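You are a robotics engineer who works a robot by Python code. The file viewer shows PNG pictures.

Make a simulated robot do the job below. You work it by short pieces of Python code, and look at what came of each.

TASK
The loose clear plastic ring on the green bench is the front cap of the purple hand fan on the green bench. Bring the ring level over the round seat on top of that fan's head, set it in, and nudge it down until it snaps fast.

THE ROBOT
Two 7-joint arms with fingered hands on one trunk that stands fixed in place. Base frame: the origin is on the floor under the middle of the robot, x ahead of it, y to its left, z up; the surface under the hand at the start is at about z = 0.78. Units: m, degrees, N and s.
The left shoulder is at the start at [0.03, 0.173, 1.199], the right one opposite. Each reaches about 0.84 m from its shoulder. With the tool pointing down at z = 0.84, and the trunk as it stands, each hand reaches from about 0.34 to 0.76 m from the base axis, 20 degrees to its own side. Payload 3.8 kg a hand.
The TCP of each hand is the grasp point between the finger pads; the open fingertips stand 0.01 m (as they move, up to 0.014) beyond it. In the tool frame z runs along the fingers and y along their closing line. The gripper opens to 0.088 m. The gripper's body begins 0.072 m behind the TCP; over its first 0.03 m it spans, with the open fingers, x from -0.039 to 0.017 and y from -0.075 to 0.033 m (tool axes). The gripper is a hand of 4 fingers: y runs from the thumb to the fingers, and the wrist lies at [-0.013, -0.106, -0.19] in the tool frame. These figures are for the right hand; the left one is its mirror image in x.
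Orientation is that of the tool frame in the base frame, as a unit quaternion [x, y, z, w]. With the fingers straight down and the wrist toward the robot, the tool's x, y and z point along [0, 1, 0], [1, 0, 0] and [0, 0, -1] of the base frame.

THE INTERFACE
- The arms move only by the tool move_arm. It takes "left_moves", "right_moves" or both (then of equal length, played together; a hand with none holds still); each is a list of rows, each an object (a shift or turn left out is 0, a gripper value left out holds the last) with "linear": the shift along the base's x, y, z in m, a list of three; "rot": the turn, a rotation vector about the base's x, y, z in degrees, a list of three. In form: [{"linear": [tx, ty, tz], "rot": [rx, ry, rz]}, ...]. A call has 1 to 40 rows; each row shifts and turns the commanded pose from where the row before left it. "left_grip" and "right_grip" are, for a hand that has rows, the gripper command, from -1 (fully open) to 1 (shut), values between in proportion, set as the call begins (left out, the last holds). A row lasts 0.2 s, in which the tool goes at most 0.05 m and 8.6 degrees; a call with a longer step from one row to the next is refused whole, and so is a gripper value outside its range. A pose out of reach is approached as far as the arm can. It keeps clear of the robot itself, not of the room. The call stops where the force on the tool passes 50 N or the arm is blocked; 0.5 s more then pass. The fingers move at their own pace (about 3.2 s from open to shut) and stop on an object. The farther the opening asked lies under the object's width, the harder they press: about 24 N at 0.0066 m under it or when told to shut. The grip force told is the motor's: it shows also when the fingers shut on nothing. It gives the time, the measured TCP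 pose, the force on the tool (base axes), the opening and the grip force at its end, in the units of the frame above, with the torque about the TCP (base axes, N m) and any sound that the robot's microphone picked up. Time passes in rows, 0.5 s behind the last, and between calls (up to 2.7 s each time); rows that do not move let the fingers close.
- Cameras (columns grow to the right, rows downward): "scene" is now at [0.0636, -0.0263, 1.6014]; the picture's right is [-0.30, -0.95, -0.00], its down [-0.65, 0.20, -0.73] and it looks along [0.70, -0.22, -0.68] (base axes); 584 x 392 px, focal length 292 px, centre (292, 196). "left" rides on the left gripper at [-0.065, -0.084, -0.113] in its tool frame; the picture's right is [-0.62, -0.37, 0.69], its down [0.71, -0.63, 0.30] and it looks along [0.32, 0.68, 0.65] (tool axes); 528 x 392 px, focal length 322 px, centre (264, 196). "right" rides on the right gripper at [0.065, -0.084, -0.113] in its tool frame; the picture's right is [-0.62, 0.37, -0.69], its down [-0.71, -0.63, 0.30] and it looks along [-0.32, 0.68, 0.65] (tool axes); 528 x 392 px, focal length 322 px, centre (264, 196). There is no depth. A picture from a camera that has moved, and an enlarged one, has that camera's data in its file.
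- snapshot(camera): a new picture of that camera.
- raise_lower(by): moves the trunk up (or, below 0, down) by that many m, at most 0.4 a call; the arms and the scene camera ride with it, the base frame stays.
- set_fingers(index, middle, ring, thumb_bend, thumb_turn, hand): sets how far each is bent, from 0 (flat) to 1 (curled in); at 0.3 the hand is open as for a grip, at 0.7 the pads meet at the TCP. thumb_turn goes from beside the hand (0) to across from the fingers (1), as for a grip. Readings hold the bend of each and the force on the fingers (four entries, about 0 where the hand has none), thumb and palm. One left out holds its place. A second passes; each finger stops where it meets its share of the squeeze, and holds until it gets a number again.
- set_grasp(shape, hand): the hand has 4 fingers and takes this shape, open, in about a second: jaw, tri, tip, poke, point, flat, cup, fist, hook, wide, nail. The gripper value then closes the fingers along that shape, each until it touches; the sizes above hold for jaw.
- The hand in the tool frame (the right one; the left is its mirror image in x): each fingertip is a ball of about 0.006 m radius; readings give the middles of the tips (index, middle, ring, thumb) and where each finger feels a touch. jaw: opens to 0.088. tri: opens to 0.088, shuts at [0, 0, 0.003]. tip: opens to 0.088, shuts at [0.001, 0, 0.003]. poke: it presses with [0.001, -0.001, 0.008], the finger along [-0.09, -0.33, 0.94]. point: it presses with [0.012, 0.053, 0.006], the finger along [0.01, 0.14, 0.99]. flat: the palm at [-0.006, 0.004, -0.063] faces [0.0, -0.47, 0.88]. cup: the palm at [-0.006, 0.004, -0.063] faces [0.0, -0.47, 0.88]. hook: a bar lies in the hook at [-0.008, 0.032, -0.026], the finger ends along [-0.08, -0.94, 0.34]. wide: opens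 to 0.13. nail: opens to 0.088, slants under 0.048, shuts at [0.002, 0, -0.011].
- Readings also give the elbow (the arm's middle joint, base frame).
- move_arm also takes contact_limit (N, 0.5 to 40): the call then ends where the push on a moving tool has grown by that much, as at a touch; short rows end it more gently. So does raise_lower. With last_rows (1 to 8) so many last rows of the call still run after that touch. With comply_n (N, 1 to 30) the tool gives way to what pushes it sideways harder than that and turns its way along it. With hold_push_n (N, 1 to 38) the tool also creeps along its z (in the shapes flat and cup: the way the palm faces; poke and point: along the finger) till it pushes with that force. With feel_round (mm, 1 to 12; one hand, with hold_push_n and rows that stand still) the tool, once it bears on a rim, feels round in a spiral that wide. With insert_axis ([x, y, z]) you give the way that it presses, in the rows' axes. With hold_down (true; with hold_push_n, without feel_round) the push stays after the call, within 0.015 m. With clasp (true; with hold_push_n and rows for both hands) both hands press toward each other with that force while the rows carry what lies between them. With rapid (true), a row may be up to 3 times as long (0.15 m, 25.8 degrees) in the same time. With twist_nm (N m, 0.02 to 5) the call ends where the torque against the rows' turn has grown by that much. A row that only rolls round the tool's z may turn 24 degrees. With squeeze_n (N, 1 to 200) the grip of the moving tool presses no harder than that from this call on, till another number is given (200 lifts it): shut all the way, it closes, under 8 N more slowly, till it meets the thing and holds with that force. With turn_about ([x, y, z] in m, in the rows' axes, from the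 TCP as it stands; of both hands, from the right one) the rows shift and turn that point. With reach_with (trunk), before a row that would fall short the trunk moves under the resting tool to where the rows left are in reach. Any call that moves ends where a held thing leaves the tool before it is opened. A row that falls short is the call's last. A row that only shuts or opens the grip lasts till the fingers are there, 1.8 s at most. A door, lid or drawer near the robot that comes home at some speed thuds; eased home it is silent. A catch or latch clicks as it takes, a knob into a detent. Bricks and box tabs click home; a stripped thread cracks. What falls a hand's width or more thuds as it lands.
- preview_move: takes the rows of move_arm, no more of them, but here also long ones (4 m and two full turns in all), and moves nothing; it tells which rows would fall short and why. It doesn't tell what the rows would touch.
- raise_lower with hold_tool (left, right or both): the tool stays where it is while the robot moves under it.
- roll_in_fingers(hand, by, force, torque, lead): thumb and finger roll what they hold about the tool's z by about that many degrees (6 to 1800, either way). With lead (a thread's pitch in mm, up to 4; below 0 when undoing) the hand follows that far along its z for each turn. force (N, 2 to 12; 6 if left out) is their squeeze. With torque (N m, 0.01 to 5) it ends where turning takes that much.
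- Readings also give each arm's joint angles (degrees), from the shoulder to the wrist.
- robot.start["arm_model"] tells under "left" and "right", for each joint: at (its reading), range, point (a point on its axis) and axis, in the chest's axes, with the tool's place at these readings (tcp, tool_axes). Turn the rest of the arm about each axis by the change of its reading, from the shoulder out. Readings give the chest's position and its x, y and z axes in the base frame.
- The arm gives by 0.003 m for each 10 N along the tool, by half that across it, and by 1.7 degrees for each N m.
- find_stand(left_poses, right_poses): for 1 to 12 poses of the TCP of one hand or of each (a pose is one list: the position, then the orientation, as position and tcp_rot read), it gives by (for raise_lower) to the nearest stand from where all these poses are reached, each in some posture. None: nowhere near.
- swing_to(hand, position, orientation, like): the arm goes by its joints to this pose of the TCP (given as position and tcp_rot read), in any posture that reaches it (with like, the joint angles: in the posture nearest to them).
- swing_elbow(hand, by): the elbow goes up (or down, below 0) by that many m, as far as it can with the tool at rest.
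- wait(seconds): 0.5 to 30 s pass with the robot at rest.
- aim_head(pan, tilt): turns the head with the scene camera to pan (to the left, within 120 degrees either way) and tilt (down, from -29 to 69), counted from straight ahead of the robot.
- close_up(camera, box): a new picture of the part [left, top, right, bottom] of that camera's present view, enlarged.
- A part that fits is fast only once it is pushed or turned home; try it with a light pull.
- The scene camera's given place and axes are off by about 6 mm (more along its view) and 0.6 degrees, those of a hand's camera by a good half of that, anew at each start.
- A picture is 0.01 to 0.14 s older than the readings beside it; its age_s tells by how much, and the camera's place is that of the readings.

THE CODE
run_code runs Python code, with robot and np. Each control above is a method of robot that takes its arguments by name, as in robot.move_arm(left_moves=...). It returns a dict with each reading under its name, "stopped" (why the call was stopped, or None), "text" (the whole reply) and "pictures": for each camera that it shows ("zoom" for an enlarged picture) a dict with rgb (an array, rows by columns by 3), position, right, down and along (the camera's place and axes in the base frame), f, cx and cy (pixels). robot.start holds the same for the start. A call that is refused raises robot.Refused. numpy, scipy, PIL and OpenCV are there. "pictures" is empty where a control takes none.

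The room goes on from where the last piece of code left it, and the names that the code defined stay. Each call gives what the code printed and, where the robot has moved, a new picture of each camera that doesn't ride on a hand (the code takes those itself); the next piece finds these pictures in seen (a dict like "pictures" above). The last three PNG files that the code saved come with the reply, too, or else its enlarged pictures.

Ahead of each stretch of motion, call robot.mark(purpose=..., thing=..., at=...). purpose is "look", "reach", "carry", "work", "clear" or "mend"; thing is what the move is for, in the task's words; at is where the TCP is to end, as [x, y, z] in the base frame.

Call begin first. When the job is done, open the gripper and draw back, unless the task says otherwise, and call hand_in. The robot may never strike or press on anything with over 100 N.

Request:
begin()

```text
The code runs in /workdir/runs/start0.
time_s: 0.0
left_position: [0.4286, -0.0152, 1.0206]
left_tcp_rot: [0.708, 0.706, 0.0, 0.0]
left_force: [0.3, 0.2, 1.3]
left_ft_torque: [-0.03, -0.04, -0.01]
left_width: 0.0876
left_grip_force: 0.0
left_shape: jaw
left_bend: [0.3, 0.3, 0.3, 0.3, 0.97]
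left_finger forces: [0.1, 0.0, 0.1, 0.0, 0.0, 0.1]
left_fingertips: [[-0.0044, 0.0489, 0.0019], [0.0096, 0.0501, 0.0034], [0.0228, 0.0495, 0.0], [0.001, -0.0499, 0.0011]]
left_joint angles: [-39.3, 39.0, -10.8, 126.9, -109.4, 28.6, 131.4]
left_elbow: [0.2101, 0.1192, 1.4618]
right_position: [0.4031, -0.4473, 1.078]
right_tcp_rot: [0.707, 0.707, 0.0, 0.0]
right_force: [0.8, 0.6, 0.0]
right_ft_torque: [0.02, 0.01, 0.02]
right_width: 0.0874
right_grip_force: 0.0
right_shape: jaw
right_bend: [0.3, 0.3, 0.3, 0.3, 0.97]
right_finger forces: [0.0, 0.0, 0.0, 0.1, 0.1, 0.0]
right_fingertips: [[0.0047, 0.049, 0.0023], [-0.0089, 0.05, 0.0029], [-0.0232, 0.0496, -0.0003], [0.0006, -0.0498, 0.0012]]
right_joint angles: [46.9, 11.7, 5.0, 114.1, 37.4, 17.9, -81.3]
right_elbow: [0.1005, -0.3472, 1.4644]
trunk travel left (down, up): [-0.206, 0.384]
chest position: [-0.0004, 0.0006, 1.1985]
chest axes: [[1.0, 0.0, -0.0002], [0.0, 1.0, 0.0001], [0.0002, -0.0001, 1.0]]
head pan, tilt: [-17.4, 42.9]
at 0 s; pictures: scene
```

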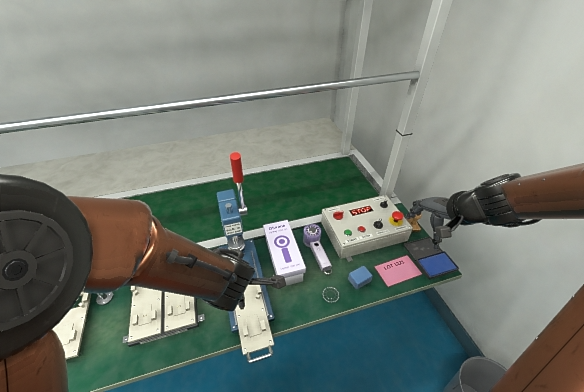

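```python
from PIL import Image
import json
print(robot.start.keys())
p=robot.start['pictures']['scene']
print({k:v for k,v in p.items() if k!='rgb'})
z1=robot.close_up(camera='scene',box=[270,205,380,315])
print(z1['text'])
z2=robot.close_up(camera='scene',box=[292,215,340,263])
z3=robot.close_up(camera='scene',box=[307,271,355,319])
for z in (z1,z2,z3):
    print({k:(v if k!='rgb' else v.shape) for k,v in z['pictures']['zoom'].items()})
print(robot.start['arm_model'])
```

```text
dict_keys(['stopped', 'text', 'time_s', 'left_position', 'left_tcp_rot', 'left_force', 'left_ft_torque', 'left_width', 'left_grip_force', 'left_shape', 'left_bend', 'left_finger forces', 'left_fingertips', 'left_joint angles', 'left_elbow', 'right_position', 'right_tcp_rot', 'right_force', 'right_ft_torque', 'right_width', 'right_grip_force', 'right_shape', 'right_bend', 'right_finger forces', 'right_fingertips', 'right_joint angles', 'right_elbow', 'trunk travel left (down, up)', 'chest position', 'chest axes', 'head pan, tilt', 'pictures', 'arm_model'])
{'position': array([ 0.0636, -0.0263,  1.6014]), 'right': array([-2.994e-01, -9.541e-01, -1.000e-04]), 'down': array([-0.6496,  0.2039, -0.7324]), 'along': array([ 0.6988, -0.2193, -0.6808]), 'f': 292.4, 'cx': 292.0, 'cy': 196.0, 'age_s': 0.123}
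3.56 times; it has an f, cx and cy of its own
{'position': array([ 0.0636, -0.0263,  1.6014]), 'right': array([-2.994e-01, -9.541e-01, -1.000e-04]), 'down': array([-0.6496,  0.2039, -0.7324]), 'along': array([ 0.6988, -0.2193, -0.6808]), 'f': 1041.9, 'cx': 174.4, 'cy': -32.1, 'age_s': 0.123, 'rgb': (392, 584, 3)}
{'position': array([ 0.0636, -0.0263,  1.6014]), 'right': array([-2.994e-01, -9.541e-01, -1.000e-04]), 'down': array([-0.6496,  0.2039, -0.7324]), 'along': array([ 0.6988, -0.2193, -0.6808]), 'f': 2387.7, 'cx': 96.0, 'cy': -155.2, 'age_s': 0.123, 'rgb': (392, 584, 3)}
{'position': array([ 0.0636, -0.0263,  1.6014]), 'right': array([-2.994e-01, -9.541e-01, -1.000e-04]), 'down': array([-0.6496,  0.2039, -0.7324]), 'along': array([ 0.6988, -0.2193, -0.6808]), 'f': 2387.7, 'cx': -26.5, 'cy': -612.5, 'age_s': 0.123, 'rgb': (392, 584, 3)}
{'left': {'at': [-39.32, 38.98, -10.76, 126.88, -109.37, 28.64, 131.35], 'range': [[-129.0, 129.0], [-84.0, 118.0], [-147.0, 147.0], [2.0, 147.0], [-164.0, 164.0], [-115.0, 115.0], [-172.0, 172.0]], 'point': [[0.0298, 0.1194, -0.1483], [0.0297, 0.1736, 0.0002], [0.0768, 0.1632, 0.0841], [0.2117, 0.12, 0.2633], [0.2669, 0.0714, 0.1932], [0.3226, -0.0015, 0.0128], [0.3647, -0.0015, -0.0431]], 'axis': [[-0.0002, 0.343, 0.9393], [0.6337, 0.7267, -0.2652], [-0.4864, 0.1077, -0.8671], [0.5103, 0.8406, -0.1818], [-0.2755, 0.36, 0.8914], [0.5994, -0.6606, 0.452], [-0.602, 0.0002, 0.7985]], 'slides': [False, False, False, False, False, False, False], 'tcp': [0.4286, -0.0141, -0.177], 'tool_axes': [[0.0, 1.0, -0.0002], [1.0, 0.0, 0.0002], [0.0002, -0.0002, -1.0]]}, 'right': {'at': [46.92, 11.7, 4.99, 114.07, 37.4, 17.86, -81.3], 'range': [[-129.0, 129.0], [-84.0, 118.0], [-147.0, 147.0], [2.0, 147.0], [-164.0, 164.0], [-115.0, 115.0], [-172.0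, 172.0]], 'point': [[0.0298, -0.1191, -0.1483], [0.0297, -0.1733, 0.0003], [0.0431, -0.2192, 0.0844], [0.1002, -0.3457, 0.2658], [0.1734, -0.3978, 0.2183], [0.2968, -0.4592, 0.0702], [0.339, -0.4592, 0.0143]], 'axis': [[0.0002, 0.3428, -0.9394], [0.7304, 0.6416, 0.2343], [0.1384, -0.4748, 0.8691], [0.6694, 0.6916, 0.2713], [0.6101, -0.3033, -0.732], [0.7893, 0.1514, 0.5951], [0.602, -0.0002, -0.7985]], 'slides': [False, False, False, False, False, False, False], 'tcp': [0.4028, -0.4467, -0.1196], 'tool_axes': [[0.0, 1.0, -0.0002], [1.0, 0.0, 0.0003], [0.0003, -0.0002, -1.0]]}}
at 0 s; pictures: 002_zoom.png, 003_zoom.png, 004_zoom.png
```

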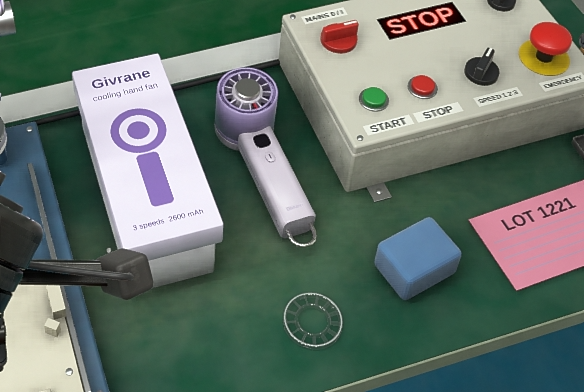

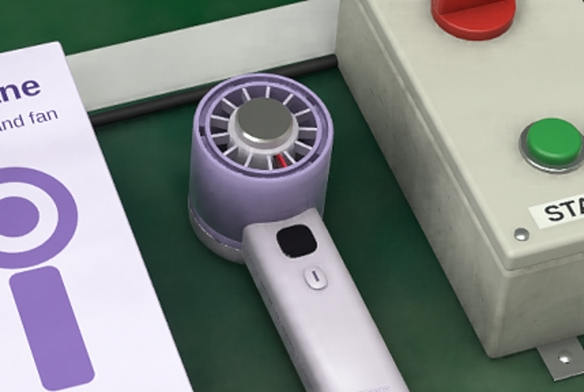

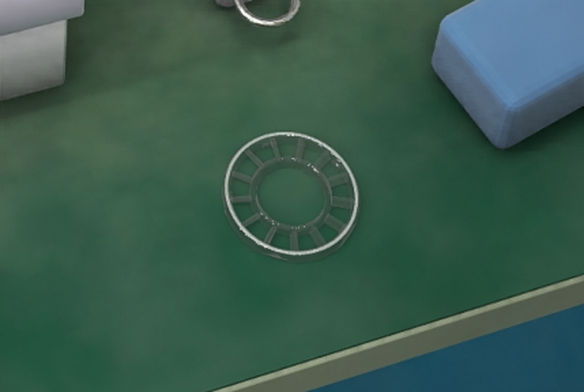

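```python
from scipy.spatial.transform import Rotation as Rot
def ray(p,u,v):
    d=np.array(p['along'])+np.array(p['right'])*(u-p['cx'])/p['f']+np.array(p['down'])*(v-p['cy'])/p['f']
    return np.array(p['position']),d/np.linalg.norm(d)
def onz(p,u,v,z):
    o,d=ray(p,u,v); return o+d*(z-o[2])/d[2]
def proj(p,X):
    X=np.atleast_2d(X)-np.array(p['position'])
    zz=X@np.array(p['along'])
    return np.stack([p['cx']+p['f']*(X@np.array(p['right']))/zz,p['cy']+p['f']*(X@np.array(p['down']))/zz],-1)
Z1,Z2,Z3=[z['pictures']['zoom'] for z in (z1,z2,z3)]
print('ring',onz(Z3,292,193,0.785),onz(Z3,225,193,0.785),onz(Z3,358,193,0.785))
print('fan',onz(Z2,263,124,0.835),onz(Z2,193,124,0.835),onz(Z2,333,124,0.835))
sl=robot.snapshot(camera='left'); sr=robot.snapshot(camera='right')
L0=sl['pictures']['left'];R0=sr['pictures']['right']
Image.fromarray(L0['rgb']).save('l0.png');Image.fromarray(R0['rgb']).save('r0.png')
Image.fromarray(p['rgb']).resize((1168,784),Image.LANCZOS).save('s0.png')
for q in (L0,R0): print({k:v for k,v in q.items() if k!='rgb'})
```

```text
ring [ 0.45048282 -0.27070564  0.785     ] [ 0.45787585 -0.24715068  0.785     ] [ 0.44320017 -0.2939089   0.785     ]
fan [ 0.66546196 -0.28847233  0.835     ] [ 0.67424123 -0.26050372  0.835     ] [ 0.65668277 -0.31644072  0.835     ]
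{'position': array([ 0.3443, -0.0796,  1.1341]), 'right': array([-0.3682, -0.6201, -0.6928]), 'down': array([-0.631 ,  0.7139, -0.3036]), 'along': array([ 0.6829,  0.3252, -0.6542]), 'f': 321.8, 'cx': 264.0, 'cy': 196.0, 'age_s': 0.122}
{'position': array([ 0.3182, -0.3818,  1.1901]), 'right': array([ 0.3691, -0.6198,  0.6926]), 'down': array([-0.6306, -0.7144, -0.3034]), 'along': array([ 0.6827, -0.3248, -0.6545]), 'f': 321.8, 'cx': 264.0, 'cy': 196.0, 'age_s': 0.126}
at 0 s; pictures: l0.png, r0.png, s0.png
```

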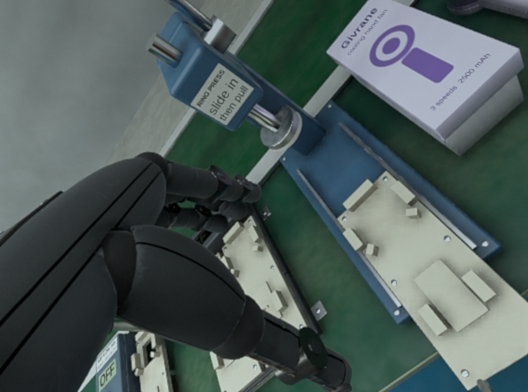

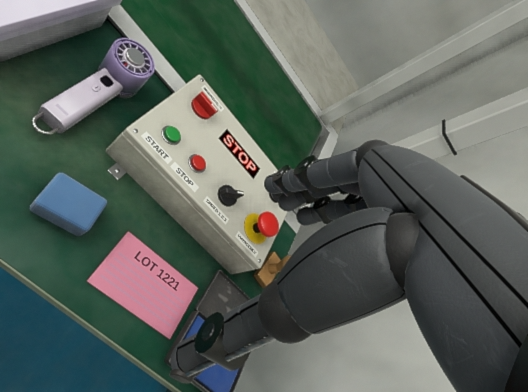

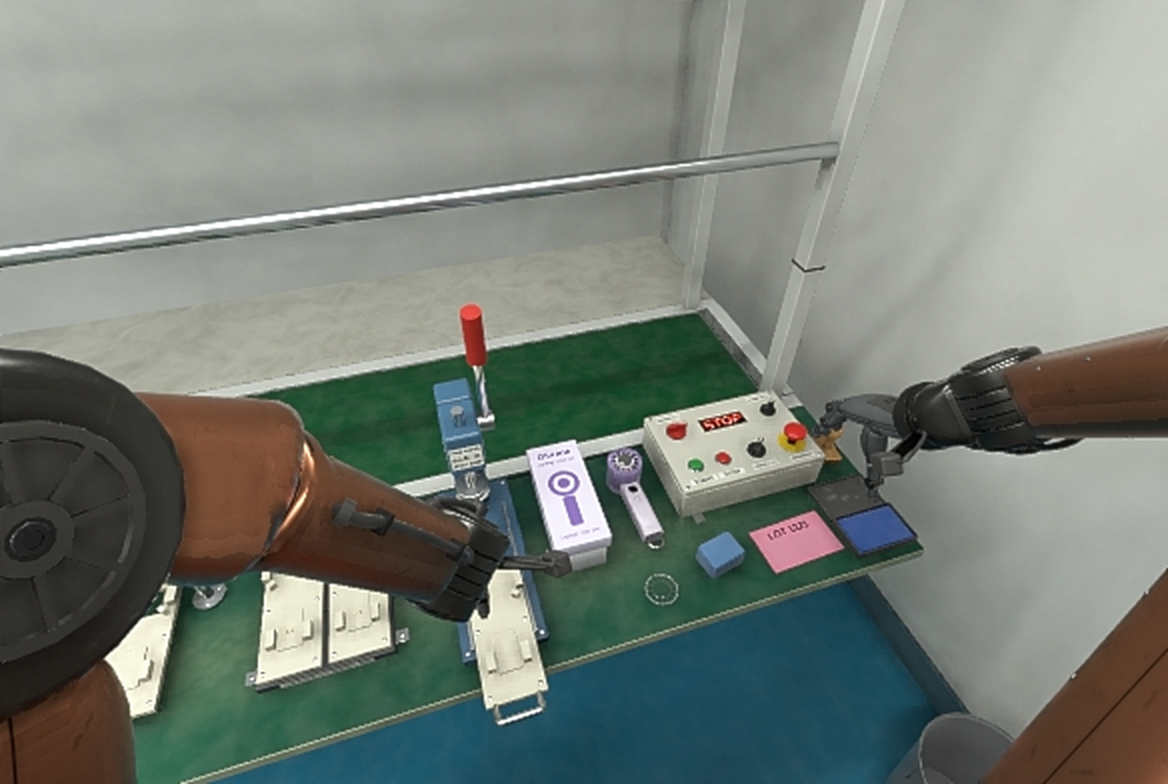

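```python
def cu(cam,box,name=None):
    z=robot.close_up(camera=cam,box=[float(b) for b in box])['pictures']['zoom']
    if name: Image.fromarray(z['rgb']).save(name)
    return z
RZ1=cu('right',[95,30,175,90],'a.png')
RZ2=cu('right',[20,90,220,240],'b.png')
SZ=cu('scene',[300,218,324,242],'c.png')
for q in (RZ1,RZ2,SZ): print({k:(v if k!='rgb' else v.shape) for k,v in q.items()})
```

```text
{'position': array([ 0.3182, -0.3818,  1.1901]), 'right': array([ 0.3691, -0.6198,  0.6926]), 'down': array([-0.6306, -0.7144, -0.3034]), 'along': array([ 0.6827, -0.3248, -0.6545]), 'f': 2102.1, 'cx': 1106.8, 'cy': 1084.5, 'age_s': 0.126, 'rgb': (392, 528, 3)}
{'position': array([ 0.3182, -0.3818,  1.1901]), 'right': array([ 0.3691, -0.6198,  0.6926]), 'down': array([-0.6306, -0.7144, -0.3034]), 'along': array([ 0.6827, -0.3248, -0.6545]), 'f': 840.8, 'cx': 640.3, 'cy': 277.0, 'age_s': 0.126, 'rgb': (392, 528, 3)}
{'position': array([ 0.0636, -0.0263,  1.6014]), 'right': array([-2.994e-01, -9.541e-01, -1.000e-04]), 'down': array([-0.6496,  0.2039, -0.7324]), 'along': array([ 0.6988, -0.2193, -0.6808]), 'f': 4678.0, 'cx': -28.0, 'cy': -348.0, 'age_s': 0.123, 'rgb': (392, 584, 3)}
at 0 s; pictures: a.png, b.png, c.png
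```

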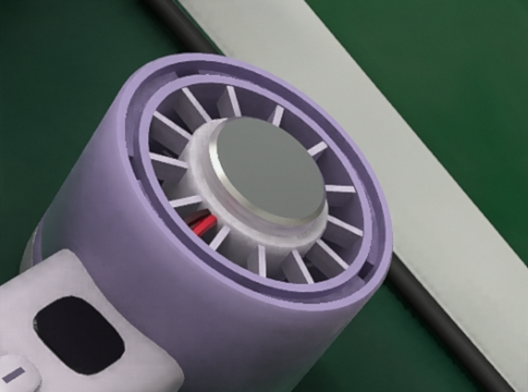

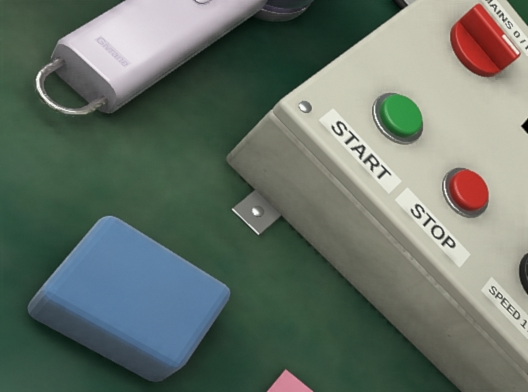

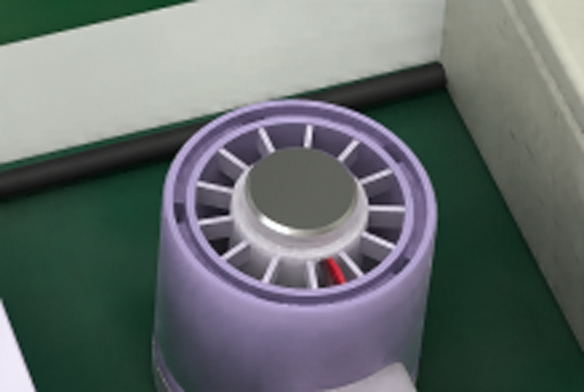

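```python
def tri(*obs):
    A=np.zeros((3,3));b=np.zeros(3);rs=[]
    for p,u,v in obs:
        o,d=ray(p,u,v);M=np.eye(3)-np.outer(d,d);A+=M;b+=M@o;rs.append((o,M))
    X=np.linalg.solve(A,b)
    return X.round(4),[round(float(np.linalg.norm(M@(X-o))),4) for o,M in rs]
print('hub top',tri((RZ1,270,168),(SZ,302,185)))
print('screw tab',tri((RZ2,257,211),(Z1,379,193)))
print('green',tri((RZ2,400,115),(Z1,374,96)))
print('red',tri((RZ2,468,189),(Z1,423,84)))
print('pink corners',tri((R0,128,232),(p,374.7,266.3)),tri((R0,87,280),(p,388.3,286)),tri((R0,168,339),(p,422,274.5)),tri((R0,198,289),(p,407,255.5)))
for z in (0.775,0.78,0.785):
    print(z,onz(R0,87,280,z),onz(p,388.3,286,z))
SR=cu('scene',[319,283,343,307],'a.png')
RZ3=cu('right',[0,0,140,104],'b.png')
SZ2=cu('scene',[255,205,345,295],'c.png')
```

```text
hub top (array([ 0.6546, -0.284 ,  0.8563]), [0.002, 0.002])
screw tab (array([ 0.5492, -0.376 ,  0.7943]), [0.0042, 0.0042])
green (array([ 0.5992, -0.3855,  0.8686]), [0.0015, 0.0015])
red (array([ 0.5951, -0.4322,  0.8735]), [0.0014, 0.0014])
pink corners (array([ 0.497 , -0.4393,  0.7975]), [0.0034, 0.0034]) (array([ 0.4252, -0.4442,  0.7941]), [0.0051, 0.0051]) (array([ 0.4334, -0.5724,  0.7824]), [0.0057, 0.0057]) (array([ 0.5023, -0.5614,  0.7982]), [0.0039, 0.0039])
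0.775 [ 0.43553603 -0.4452472   0.775     ] [ 0.42857763 -0.45558062  0.775     ]
0.78 [ 0.43412269 -0.44448296  0.78      ] [ 0.42636939 -0.45298333  0.78      ]
0.785 [ 0.43270934 -0.44371872  0.785     ] [ 0.42416116 -0.45038603  0.785     ]
at 0 s; pictures: a.png, b.png, c.png
```

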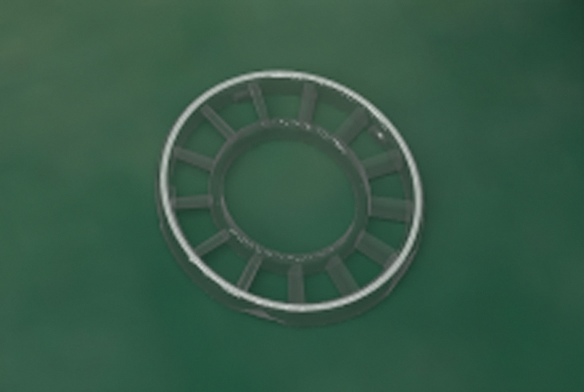

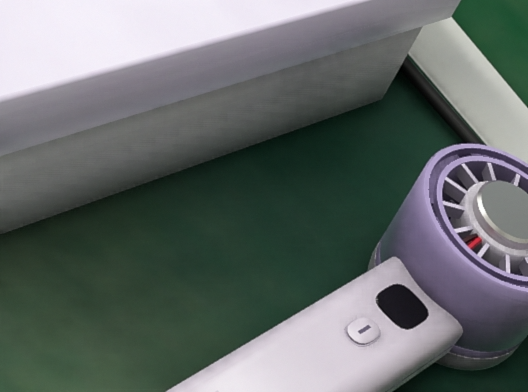

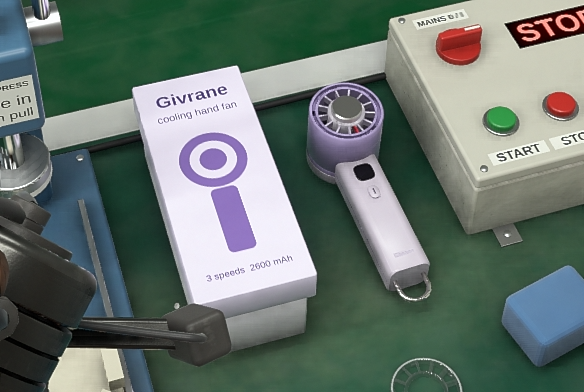

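```python
cur=np.array(robot.start['right_position'])
way=[[0.448,-0.266,0.86],[0.448,-0.266,0.79],[0.448,-0.266,0.89],[0.657,-0.283,0.89],[0.657,-0.283,0.85]]
rows=[];c=cur
for w in way:
    rows.append({'linear':list(map(float,np.array(w)-c))});c=np.array(w)
print(robot.preview_move(right_moves=rows)['text'])
print(robot.find_stand(right_poses=[w+[0.7071,0.7071,0,0] for w in way])['text'])
```

```text
every row is in reach
right fingertips at the last pose, as now bent (base frame): [[0.706, -0.277, 0.849], [0.707, -0.291, 0.848], [0.707, -0.305, 0.851], [0.607, -0.282, 0.85]]
by: -0.1
at 0 s; pictures: scene
```

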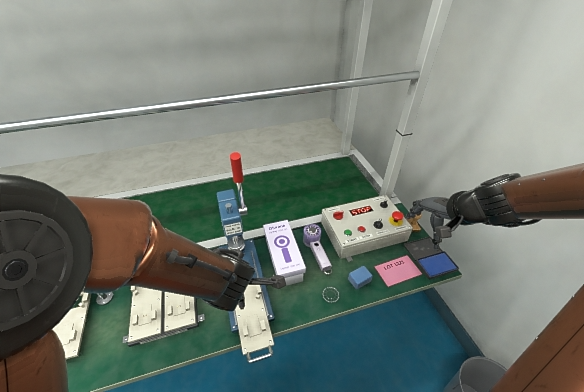

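```python
for last in ([0.67,-0.29,0.84],[0.69,-0.29,0.84],[0.71,-0.29,0.84],[0.657,-0.283,0.82],[0.448,-0.266,0.76]):
    way2=[[0.448,-0.266,0.86],last]
    rows=[];c=cur
    for w in way2:
        rows.append({'linear':list(map(float,np.array(w)-c))});c=np.array(w)
    print(last,robot.preview_move(right_moves=rows)['text'][:300])
for w in way: print(w,robot.find_stand(right_poses=[w+[0.7071,0.7071,0,0]])['text'])
```

```text
[0.67, -0.29, 0.84] every row is in reach
right fingertips at the last pose, as now bent (base frame): [[0.719, -0.284, 0.839], [0.72, -0.298, 0.838], [0.72, -0.312, 0.841], [0.62, -0.289, 0.84]]
[0.69, -0.29, 0.84] every row is in reach
right fingertips at the last pose, as now bent (base frame): [[0.739, -0.284, 0.839], [0.74, -0.298, 0.838], [0.74, -0.312, 0.841], [0.64, -0.289, 0.84]]
[0.71, -0.29, 0.84] every row is in reach
right fingertips at the last pose, as now bent (base frame): [[0.759, -0.284, 0.839], [0.76, -0.298, 0.838], [0.76, -0.312, 0.841], [0.66, -0.289, 0.84]]
[0.657, -0.283, 0.82] every row is in reach
right fingertips at the last pose, as now bent (base frame): [[0.706, -0.277, 0.819], [0.707, -0.291, 0.818], [0.707, -0.305, 0.821], [0.607, -0.282, 0.82]]
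[0.448, -0.266, 0.76] every row is in reach
right fingertips at the last pose, as now bent (base frame): [[0.497, -0.26, 0.759], [0.498, -0.274, 0.758], [0.498, -0.288, 0.761], [0.398, -0.265, 0.76]]
[0.448, -0.266, 0.86] by: 0.0
[0.448, -0.266, 0.79] by: 0.0
[0.448, -0.266, 0.89] by: 0.0
[0.657, -0.283, 0.89] by: -0.1
[0.657, -0.283, 0.85] by: -0.1
at 0 s; pictures: scene
```

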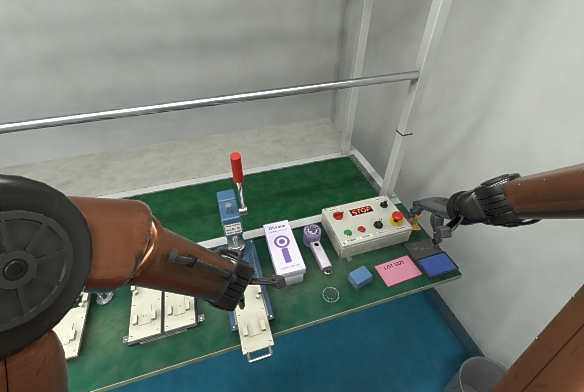

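```python
Q0=Rot.from_quat([0.70710678,0.70710678,0,0])
cmd=np.array(robot.start['right_position'],float)
LOG=[]
def show(r):
    global last
    last=r
    for k in ['stopped','time_s','right_position','right_tcp_rot','right_force','right_ft_torque','right_width','right_grip_force','right_bend','right_finger forces','right_fingertips']:
        print(k,r.get(k))
    known=set(robot.start.keys())
    for k in r:
        if k not in known: print(k,r[k])
def ease(n):
    t=np.linspace(0,1,n+1); s=t*t*(3-2*t); return np.diff(s)
def rows_to(d,n,rot=(0,0,0)):
    return [{'linear':[float(x) for x in np.array(d)*s],'rot':[float(x) for x in np.array(rot)*s]} for s in ease(n)]
def pose(r): return np.array(r['right_position']),Rot.from_quat(r['right_tcp_rot'])
tgt=np.array([0.448,-0.266,0.85])
robot.mark(purpose='reach',thing='clear plastic ring',at=list(map(float,tgt)))
r=robot.set_grasp(shape='tri',hand='right')
r=robot.move_arm(right_moves=rows_to(tgt-cmd,11),right_grip=-0.6)
cmd=tgt.copy()
show(r);P1=r
print(r['text'])
R1=robot.snapshot(camera='right')['pictures']['right']
Image.fromarray(R1['rgb']).resize((1056,784),Image.LANCZOS).save('a.png')
print(proj(R1,[[0.448,-0.268,0.787],[0.656,-0.284,0.85]]))
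```

```text
stopped None
time_s 3.6
right_position [0.4486, -0.2643, 0.8508]
right_tcp_rot [0.707, 0.707, 0.0, 0.0]
right_force [0.1, -0.1, -1.4]
right_ft_torque [0.02, -0.01, 0.02]
right_width 0.0697
right_grip_force 0.1
right_bend [0.38, 0.38, 0.95, 0.39, 0.98]
right_finger forces [0.0, 0.0, 0.0, 0.0, 0.1, 0.0]
right_fingertips [[0.0067, 0.0409, 0.0032], [-0.0069, 0.0409, 0.0035], [-0.0207, -0.0058, -0.0459], [-0.0011, -0.0415, 0.0022]]
right joints allow a turn about the tool's z of [330.0, -210.0]
time_s: 3.6
left_position: [0.4289, -0.0153, 1.0202]
left_tcp_rot: [0.708, 0.706, 0.0, 0.0]
left_force: [-0.2, -0.9, -0.2]
left_ft_torque: [-0.04, 0.0, -0.02]
left_width: 0.0876
left_grip_force: 0.0
left_shape: jaw
left_bend: [0.3, 0.3, 0.3, 0.3, 0.97]
left_finger forces: [0.0, 0.0, 0.1, 0.0, 0.0, 0.0]
left_fingertips: [[-0.0044, 0.0489, 0.0019], [0.0096, 0.0501, 0.0034], [0.0228, 0.0495, 0.0], [0.001, -0.0499, 0.0011]]
left_joint angles: [-39.2, 39.2, -10.7, 126.8, -109.6, 28.7, 131.6]
left_elbow: [0.2123, 0.1203, 1.4617]
right_position: [0.4486, -0.2643, 0.8508]
right_tcp_rot: [0.707, 0.707, 0.0, 0.0]
right_force: [0.1, -0.1, -1.4]
right_ft_torque: [0.02, -0.01, 0.02]
right_width: 0.0697
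right_grip_force: 0.1
right_shape: tri
right_bend: [0.38, 0.38, 0.95, 0.39, 0.98]
right_finger forces: [0.0, 0.0, 0.0, 0.0, 0.1, 0.0]
right_fingertips: [[0.0067, 0.0409, 0.0032], [-0.0069, 0.0409, 0.0035], [-0.0207, -0.0058, -0.0459], [-0.0011, -0.0415, 0.0022]]
right_joint angles: [63.9, 64.1, 43.9, 121.8, 27.9, -43.3, -90.1]
right_elbow: [0.1863, -0.4571, 1.2191]
right joints allow a turn about the tool's z of: [330.0, -210.0]
trunk travel left (down, up): [-0.206, 0.384]
chest position: [0.0008, 0.0003, 1.1987]
chest axes: [[1.0, 0.0, -0.0003], [0.0, 1.0, 0.0001], [0.0003, -0.0001, 1.0]]
head pan, tilt: [-17.4, 42.9]
[[185.18950399 277.08871496]
 [351.67388696 100.8528943 ]]
at 4 s; pictures: scene, a.png
```

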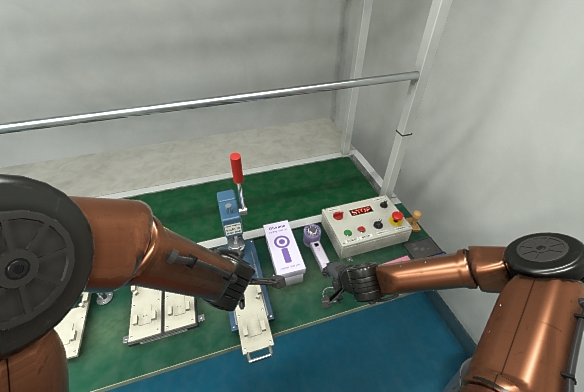

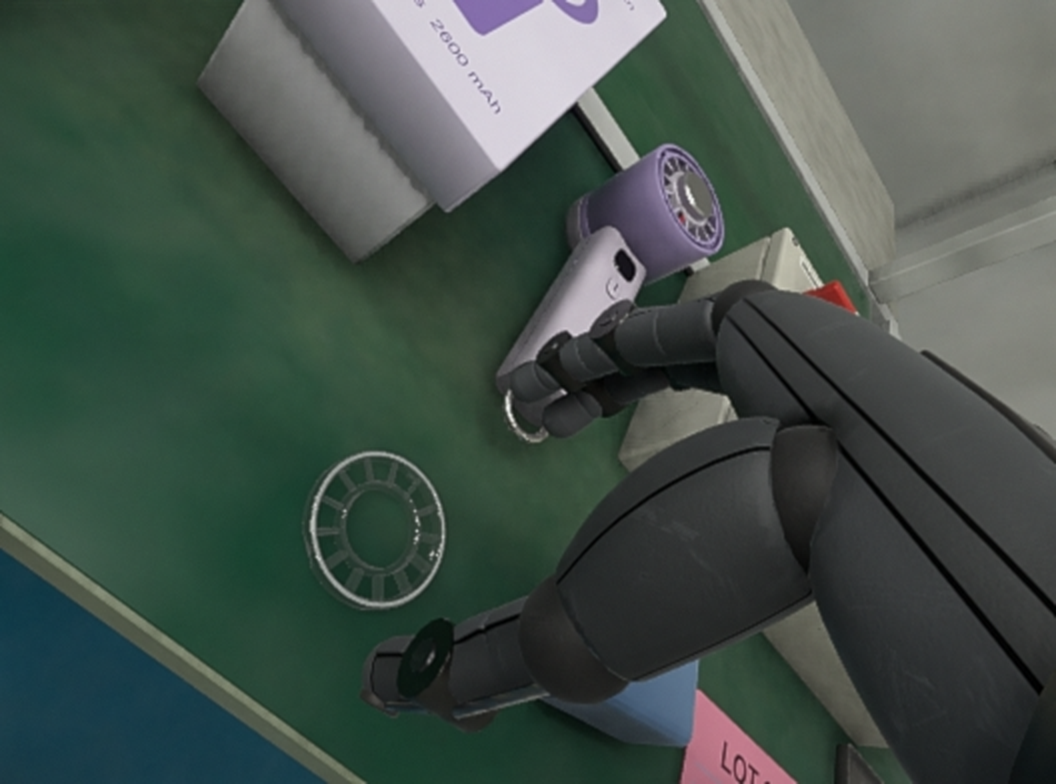

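```python
RR1=cu('right',[128,220,248,310],'a.png')
RF1=cu('right',[275,60,382,140],'b.png')
RT1=cu('right',[170,150,330,370],'c.png')
for q in (R1,RR1,RF1): print({k:(v if k!='rgb' else v.shape) for k,v in q.items()})
for q,n in ((RR1,'a'),(RF1,'b')):
    Image.fromarray(q['rgb']).resize((1056,784),Image.LANCZOS).save(n+'.png')
```

```text
{'position': array([ 0.363 , -0.1987,  0.9639]), 'right': array([ 0.3697, -0.6198,  0.6923]), 'down': array([-0.6307, -0.7144, -0.3029]), 'along': array([ 0.6823, -0.3247, -0.655 ]), 'f': 321.8, 'cx': 264.0, 'cy': 196.0, 'age_s': 0.099, 'rgb': (392, 528, 3)}
{'position': array([ 0.363 , -0.1987,  0.9639]), 'right': array([ 0.3697, -0.6198,  0.6923]), 'down': array([-0.6307, -0.7144, -0.3029]), 'along': array([ 0.6823, -0.3247, -0.655 ]), 'f': 1401.4, 'cx': 595.0, 'cy': -104.5, 'age_s': 0.099, 'rgb': (392, 528, 3)}
{'position': array([ 0.363 , -0.1987,  0.9639]), 'right': array([ 0.3697, -0.6198,  0.6923]), 'down': array([-0.6307, -0.7144, -0.3029]), 'along': array([ 0.6823, -0.3247, -0.655 ]), 'f': 1576.6, 'cx': -52.1, 'cy': 666.4, 'age_s': 0.099, 'rgb': (392, 528, 3)}
at 4 s; pictures: c.png, a.png, b.png
```

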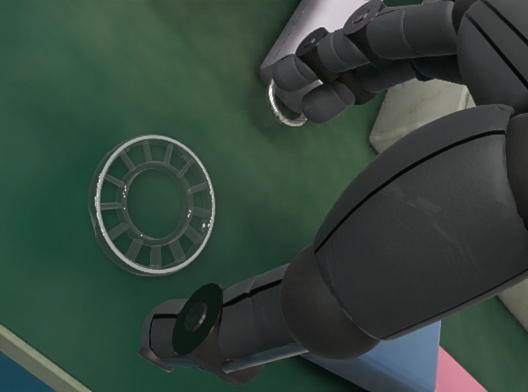

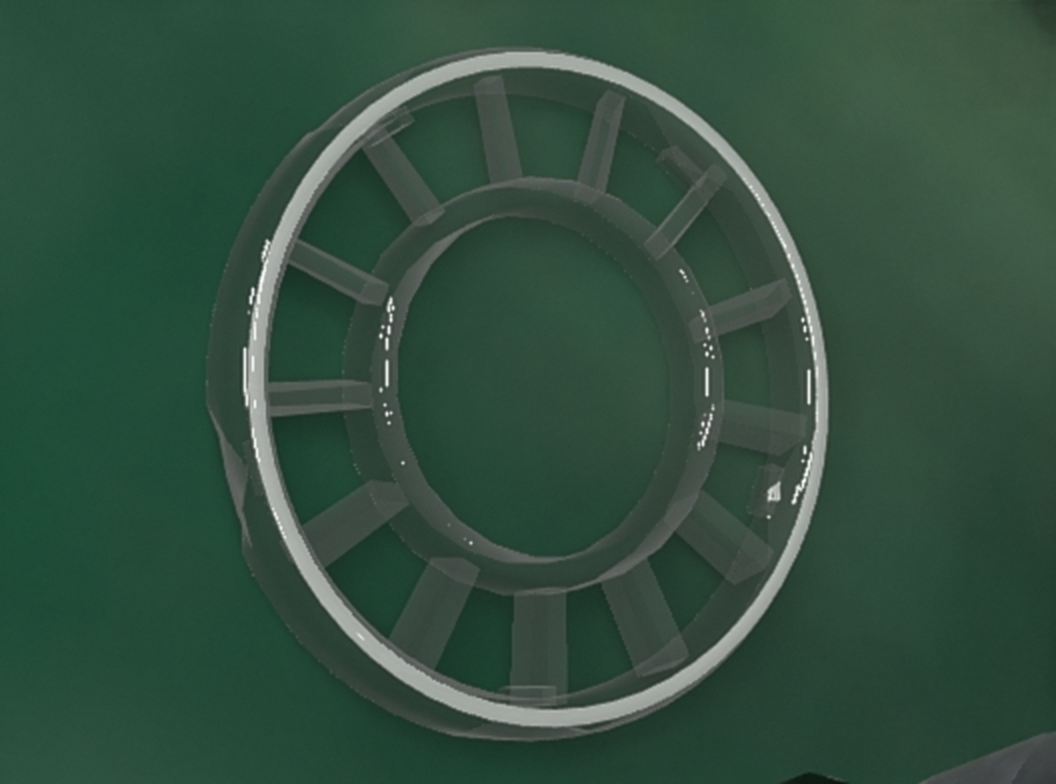

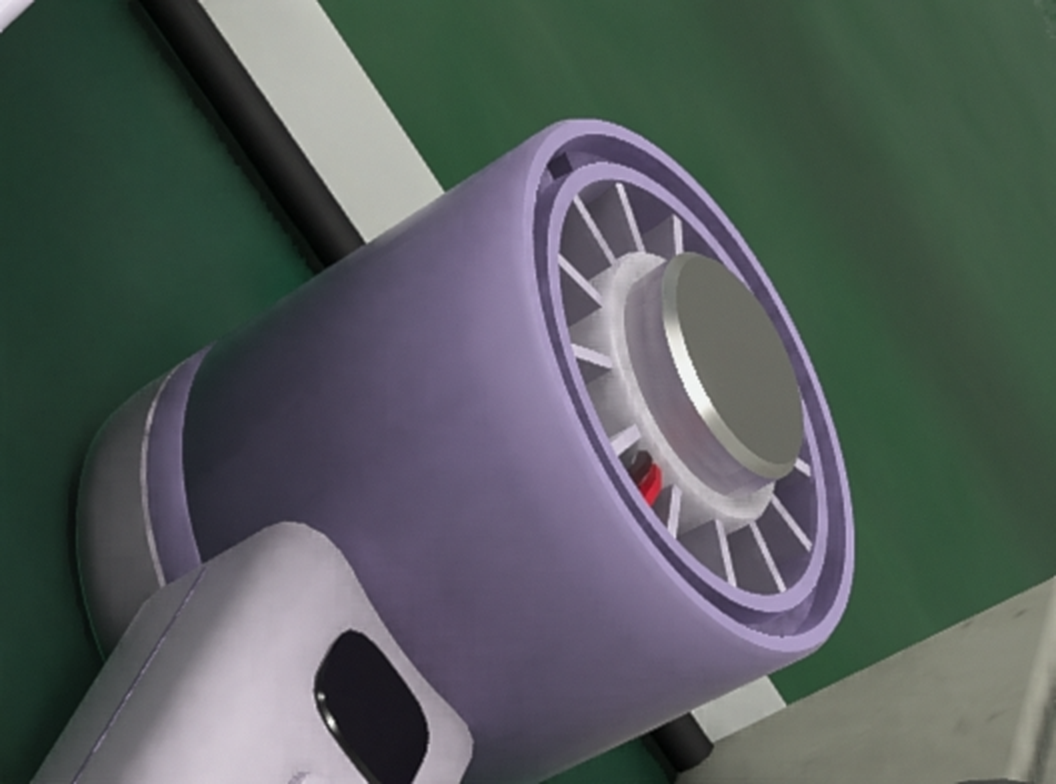

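```python
import cv2
from scipy.optimize import least_squares
from scipy.ndimage import map_coordinates
def topview(p,c,z,half=0.035,n=700):
    # image up = +x, image left = +y
    a=np.linspace(half,-half,n)
    X,Y=np.meshgrid(a,a,indexing='ij')
    P=np.stack([c[0]+X,c[1]+Y,np.full_like(X,z)],-1).reshape(-1,3)
    uv=proj(p,P).reshape(n,n,2).astype(np.float32)-0.5
    return cv2.remap(p['rgb'],uv[...,0],uv[...,1],cv2.INTER_CUBIC)
def fitc(P):
    A=np.c_[2*P[:,0],2*P[:,1],np.ones(len(P))];s=np.linalg.lstsq(A,(P[:,:2]**2).sum(1),rcond=None)[0]
    x0=[s[0],s[1],np.sqrt(s[2]+s[0]**2+s[1]**2)]
    f=lambda x:np.hypot(P[:,0]-x[0],P[:,1]-x[1])-x[2]
    o=least_squares(f,x0,loss='soft_l1',f_scale=0.0003)
    return o.x,np.std(f(o.x))
def white(p,th=130):
    im=p['rgb'].astype(int);m=(im.min(-1)>th)&(im.min(-1)<205)
    v,u=np.nonzero(m);return np.c_[u+0.5,v+0.5]
W1=white(RR1);WS=white(SR)
for z in (0.785,0.79,0.795,0.80):
    print(z,[fitc(np.array([onz(q,u,v,z) for u,v in W[::3]])) for q,W in ((RR1,W1),(SR,WS))])
print('hub',tri((RZ1,270,168),(RF1,739/2,360/2)))
print('pink',tri((R0,128,232),(R1,698/2,690/2)))
# fan outer rim, hand-picked points
F0=np.array([(116,120),(126,80),(152,60),(190,53),(240,62),(300,97),(350,145),(380,195),(393,245),(383,283),(355,305),(315,311),(260,300),(200,265),(150,213),(125,168)])
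F1=np.array([(582,119),(545,135),(526,180),(524,240),(540,330),(580,430),(640,535),(705,608),(760,646),(800,652),(835,625),(854,550),(840,450),(800,340),(740,235),(680,167),(630,130)])/2
for z in (0.84,0.845,0.85,0.855):
    print(z,[fitc(np.array([onz(q,u,v,z) for u,v in W])) for q,W in ((RZ1,F0),(RF1,F1))])
```

```text
0.785 [(array([ 0.45873126, -0.26725919,  0.02371238]), np.float64(0.0009248819636247577)), (array([ 0.45088715, -0.2705672 ,  0.02379492]), np.float64(0.000591153642618459))]
0.79 [(array([ 0.45605553, -0.26534286,  0.02304953]), np.float64(0.0008990121960275341)), (array([ 0.44851522, -0.26907119,  0.02364917]), np.float64(0.0005875327003466465))]
0.795 [(array([ 0.45337981, -0.26342652,  0.02238668]), np.float64(0.000873142659298602)), (array([ 0.44614329, -0.26757518,  0.02350342]), np.float64(0.0005839117511575922))]
0.8 [(array([ 0.45070409, -0.26151019,  0.02172383]), np.float64(0.0008472733683129963)), (array([ 0.44377136, -0.26607917,  0.02335767]), np.float64(0.0005802907950364049))]
hub (array([ 0.6657, -0.2821,  0.8476]), [0.0005, 0.0005])
pink (array([ 0.5075, -0.4411,  0.7827]), [0.0001, 0.0001])
0.84 [(array([ 0.66867503, -0.28103523,  0.02903601]), np.float64(0.00028081245176565594)), (array([ 0.67177465, -0.28419885,  0.03024695]), np.float64(0.0009528070697143747))]
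0.845 [(array([ 0.66366873, -0.28247424,  0.02862075]), np.float64(0.000276741495409506)), (array([ 0.65931586, -0.28074969,  0.02902489]), np.float64(0.0009143035609913652))]
0.85 [(array([ 0.65866247, -0.28391325,  0.02820552]), np.float64(0.0002726740531130979)), (array([ 0.64685703, -0.27730032,  0.02780291]), np.float64(0.0008757940939270071))]
0.855 [(array([ 0.65365624, -0.28535226,  0.0277903 ]), np.float64(0.0002686100498972931)), (array([ 0.63439815, -0.27385074,  0.02658099]), np.float64(0.0008372780679514368))]
at 4 s; pictures: none, as the robot has not moved
```

```python
def circ(im,r,half=0.035,col=(255,255,0),c=(0,0)):
    n=im.shape[0];s=(n-1)/(2*half)
    cv2.circle(im,(int(((n-1)/2-c[1]*s)*16),int(((n-1)/2-c[0]*s)*16)),int(r*s*16),col,1,cv2.LINE_AA,4);return im
a=circ(topview(RR1,(0.4571,-0.2661),0.788),0.0233)
b=circ(topview(RZ1,(0.6667,-0.2816),0.842),0.0289)
c=circ(topview(RF1,(0.6668,-0.2828),0.842),0.0289)
Image.fromarray(a).save('a.png');Image.fromarray(np.hstack([b,c])).save('b.png')
```

```text
at 4 s; pictures: a.png, b.png
```

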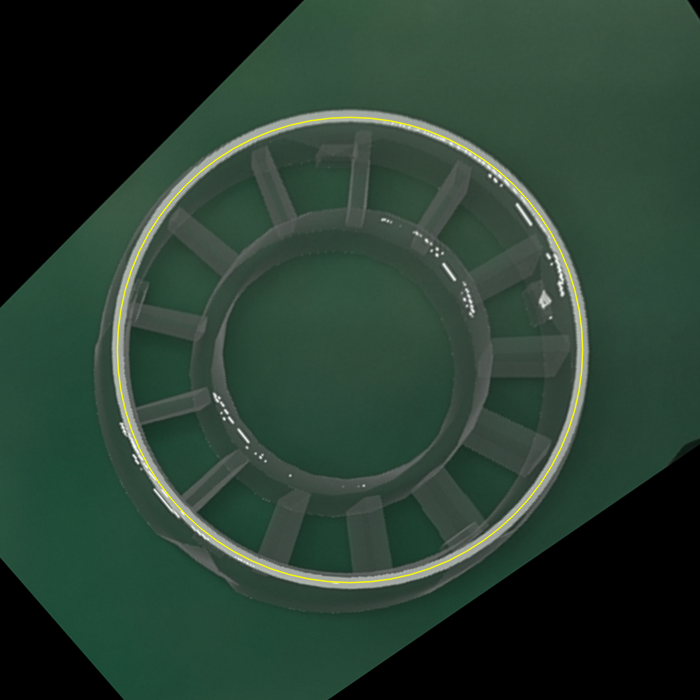

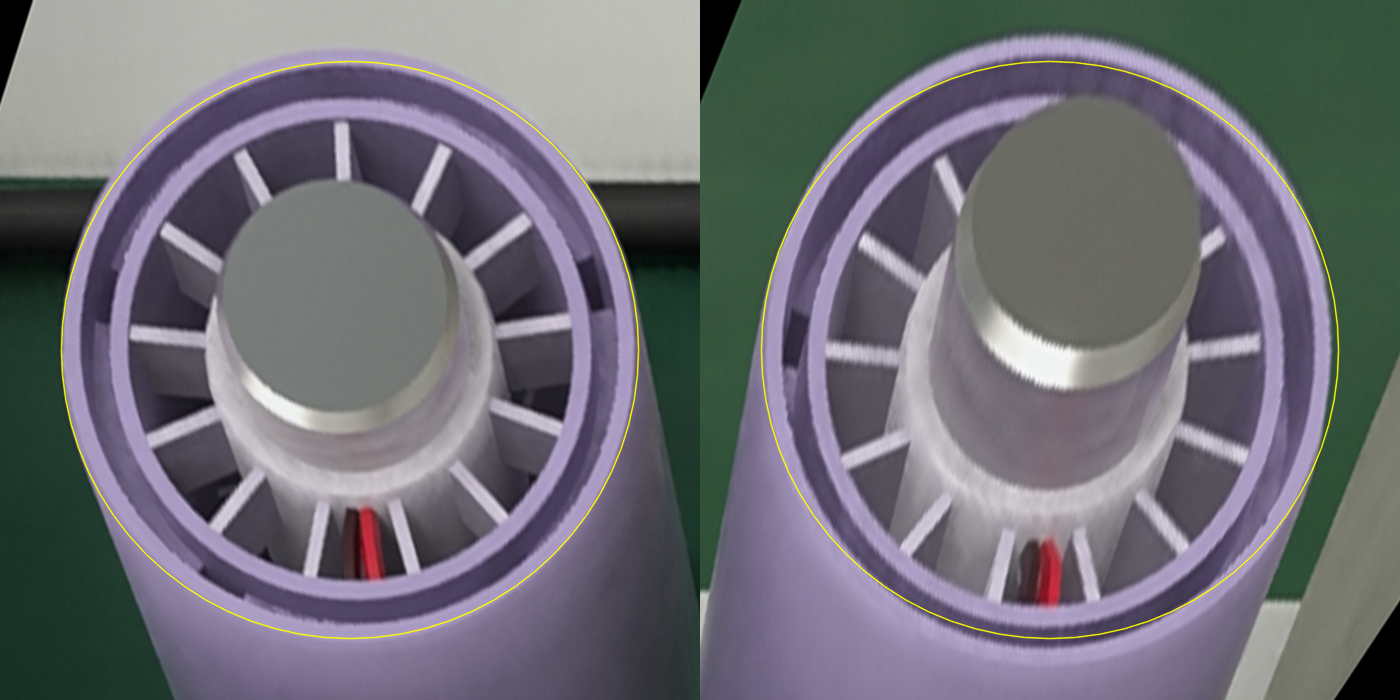

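```python
def circle3(c,r,nx,ny,ang):
    n=np.array([nx,ny,1.]);n/=np.linalg.norm(n)
    e1=np.array([1.,0,0]);e1-=n*(n@e1);e1/=np.linalg.norm(e1);e2=np.cross(n,e1)
    ang=np.asarray(ang);r=np.asarray(r)
    return np.array(c)+(r*np.cos(ang))[...,None]*e1+(r*np.sin(ang))[...,None]*e2
def edges(p,c,r,nx,ny,sign,w=0.001,angs=None,thr=8,ch=None):
    g=p['rgb'].astype(float).mean(-1) if ch is None else ch(p['rgb'].astype(float))
    g=cv2.GaussianBlur(g,(0,0),0.8)
    out=[]
    for a in (np.radians(np.arange(0,360,3)) if angs is None else angs):
        rr=np.linspace(r-w,r+w,61)
        uv=proj(p,circle3(c,rr,nx,ny,np.full(61,a)))
        if uv.min()<2 or uv[:,0].max()>g.shape[1]-2 or uv[:,1].max()>g.shape[0]-2: continue
        s=map_coordinates(g,[uv[:,1]-.5,uv[:,0]-.5],order=3)
        d=sign*np.gradient(s)/np.linalg.norm(uv[1]-uv[0]);i=np.argmax(d)
        if 1<i<59 and d[i]>thr: out.append(uv[i])
    return np.array(out)
def res_circle(p,UV,c,r,nx,ny):
    n=np.array([nx,ny,1.]);n/=np.linalg.norm(n)
    o=np.array(p['position'])
    def rad(UV):
        d=np.array(p['along'])+np.outer((UV[:,0]-p['cx'])/p['f'],p['right'])+np.outer((UV[:,1]-p['cy'])/p['f'],p['down'])
        t=((np.array(c)-o)@n)/(d@n);return np.linalg.norm(o+d*t[:,None]-np.array(c),axis=1)
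    r0=rad(UV);gx=rad(UV+[1,0])-r0;gy=rad(UV+[0,1])-r0
    return (r0-r)/np.hypot(gx,gy)
def draw(p,pts=(),curves=(),k=2):
    im=cv2.resize(p['rgb'],None,fx=k,fy=k,interpolation=cv2.INTER_CUBIC)
    for C in curves:
        cv2.polylines(im,[((proj(p,C)*k-.5)*16).astype(np.int32)],True,(255,255,0),1,cv2.LINE_AA,4)
    for u,v in pts: cv2.circle(im,(int(u*k),int(v*k)),2,(255,0,0),-1)
    return im
A360=np.radians(np.arange(0,360,2))
f=lambda x:np.r_[res_circle(RZ1,F0,x[:3],x[3],x[4],x[5]),res_circle(RF1,F1,x[:3]+[0,x[6],0],x[3],x[4],x[5])]
o=least_squares(f,[0.667,-0.282,0.842,0.029,0,0,0],x_scale=[.001]*4+[.01,.01,.001]);x=o.x;print(x,np.std(o.fun))
# inner edge of the outer wall (dark -> bright going outward)
E0=edges(RZ1,x[:3],x[3]-0.0017,x[4],x[5],+1);E1=edges(RF1,x[:3]+[0,x[6],0],x[3]-0.0017,x[4],x[5],+1)
f=lambda x:np.r_[res_circle(RZ1,E0,x[:3],x[3],x[4],x[5]),res_circle(RF1,E1,x[:3]+[0,x[6],0],x[3],x[4],x[5])]
o=least_squares(f,x,x_scale=[.001]*4+[.01,.01,.001],loss='soft_l1',f_scale=.5);xi=o.x;print(xi,np.std(o.fun),np.degrees(xi[4:6]))
for q,E in ((RZ1,E0),(RF1,E1)):
    o=least_squares(lambda y:res_circle(q,E,y[:3],xi[3],y[3],y[4]),list(xi[:3])+list(xi[4:6]),x_scale=[.001]*3+[.01,.01],loss='soft_l1',f_scale=.5);print(o.x,np.degrees(o.x[3:]),np.std(o.fun))
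Image.fromarray(draw(RZ1,E0,[circle3(xi[:3],xi[3],xi[4],xi[5],A360)])).save('a.png')
Image.fromarray(draw(RF1,E1,[circle3(xi[:3]+[0,xi[6],0],xi[3],xi[4],xi[5],A360)])).save('b.png')
```

```text
[ 0.66677911 -0.28157851  0.84191098  0.02870896 -0.02277524 -0.00942593
 -0.00113641] 1.4896263976431323
[ 0.66748678 -0.28145376  0.84156855  0.02692403 -0.04212094 -0.00855654
 -0.00155137] 0.2129232661210644 [-2.41335219 -0.49025386]
[ 0.6674945  -0.28145161  0.84156283 -0.04154786 -0.00837799] [-2.38051682 -0.48002356] 0.23847687347456611
[ 0.66735208 -0.28297022  0.84162042 -0.04228785 -0.00884719] [-2.42291515 -0.50690674] 0.156165207257838
at 4 s; pictures: a.png, b.png
```

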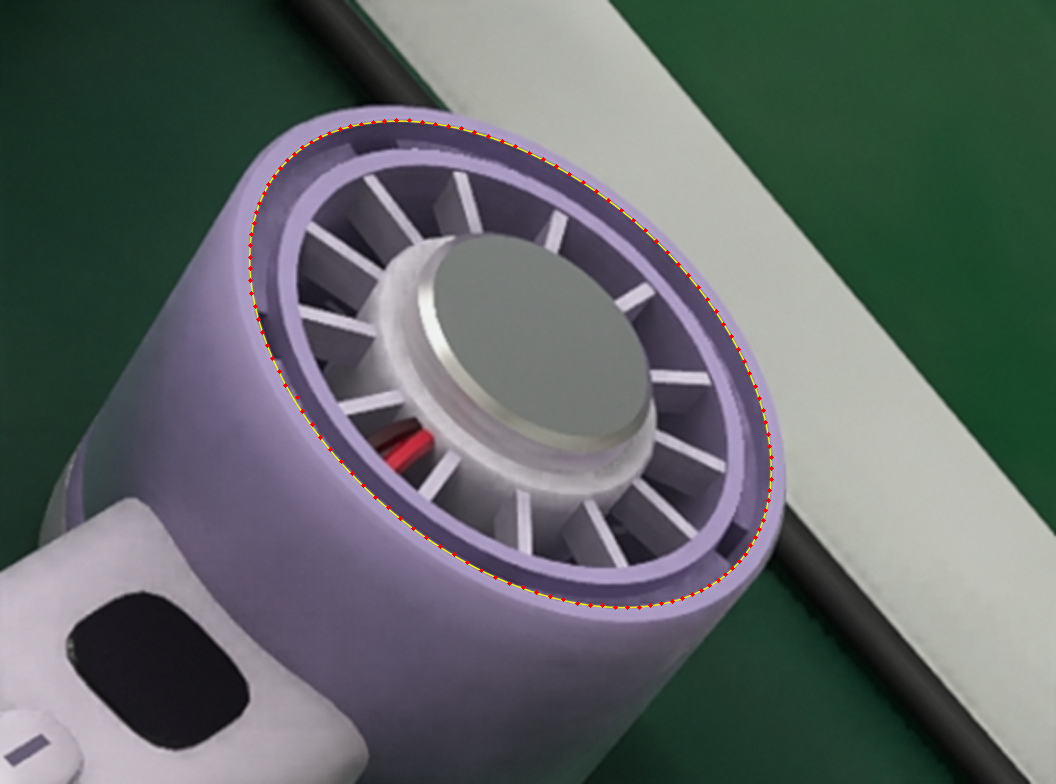

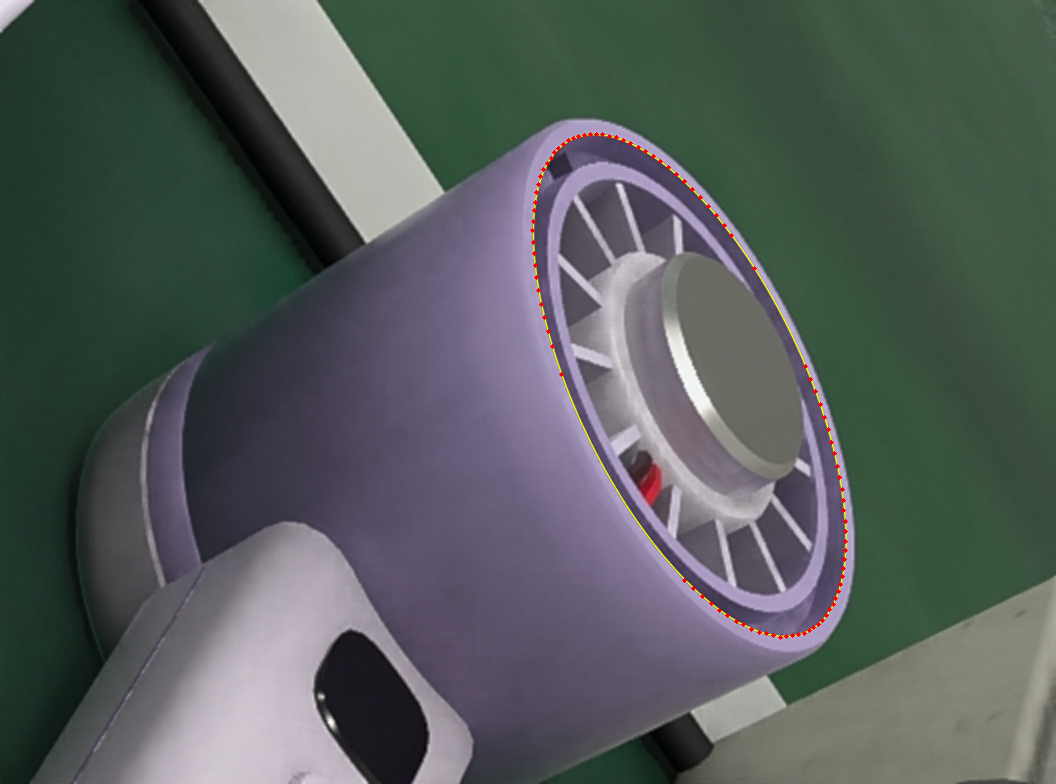

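```python
def tipsdraw(p,r,k=2):
    im=draw(p,k=k);pos,R=pose(r)
    for t in r['right_fingertips']:
        X=pos+R.apply(t);uv=proj(p,X)[0];rad=0.006*p['f']/((X-p['position'])@p['along'])
        cv2.circle(im,(int(uv[0]*k),int(uv[1]*k)),int(rad*k),(255,255,0),1,cv2.LINE_AA)
    return im
Image.fromarray(tipsdraw(RT1,P1)).save('a.png')
c0=[0.4571,-0.2661,0.788]
Eo=edges(RR1,c0,0.0239,0,0,-1);Ei=edges(RR1,c0,0.0227,0,0,+1)
o=least_squares(lambda y:np.r_[res_circle(RR1,Eo,[y[0],y[1],0.788],y[2],y[4],y[5]),res_circle(RR1,Ei,[y[0],y[1],0.788],y[3],y[4],y[5])],[.4571,-.2661,.0239,.0227,0,0],x_scale=[.001]*4+[.01]*2,loss='soft_l1',f_scale=.5)
y=o.x;print(y,np.degrees(y[4:]),np.std(o.fun));RING1=(Eo,Ei)
B=np.array([(207,370),(215,300),(240,228),(290,152),(245,548),(280,615),(350,688),(440,732),(520,740),(600,733)])/2
o=least_squares(lambda w:res_circle(RR1,B,[y[0],y[1],w[0]],w[1],0,0),[.783,.0245]);print(o.x,o.fun)
Image.fromarray(draw(RR1,B,[circle3([y[0],y[1],o.x[0]],o.x[1],0,0,A360)])).save('b.png')
g=cu('right',[146,235,206,295]);im=g['rgb'].astype(float);im=np.clip((im-25)*3,0,255).astype(np.uint8)
Image.fromarray(im).resize((1056,784),Image.LANCZOS).save('c.png')
```

```text
[ 0.45712655 -0.26614397  0.02392354  0.02274783 -0.00445287 -0.00728061] [-0.25513076 -0.41714834] 0.7497440006580104
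[0.78396231 0.02472186] [ 0.16730616  0.74721444  0.43654003 -0.13512945 -1.49604234  0.2500417
  0.93526624  0.01901848 -1.94229491  1.08749288]
at 4 s; pictures: a.png, b.png, c.png
```

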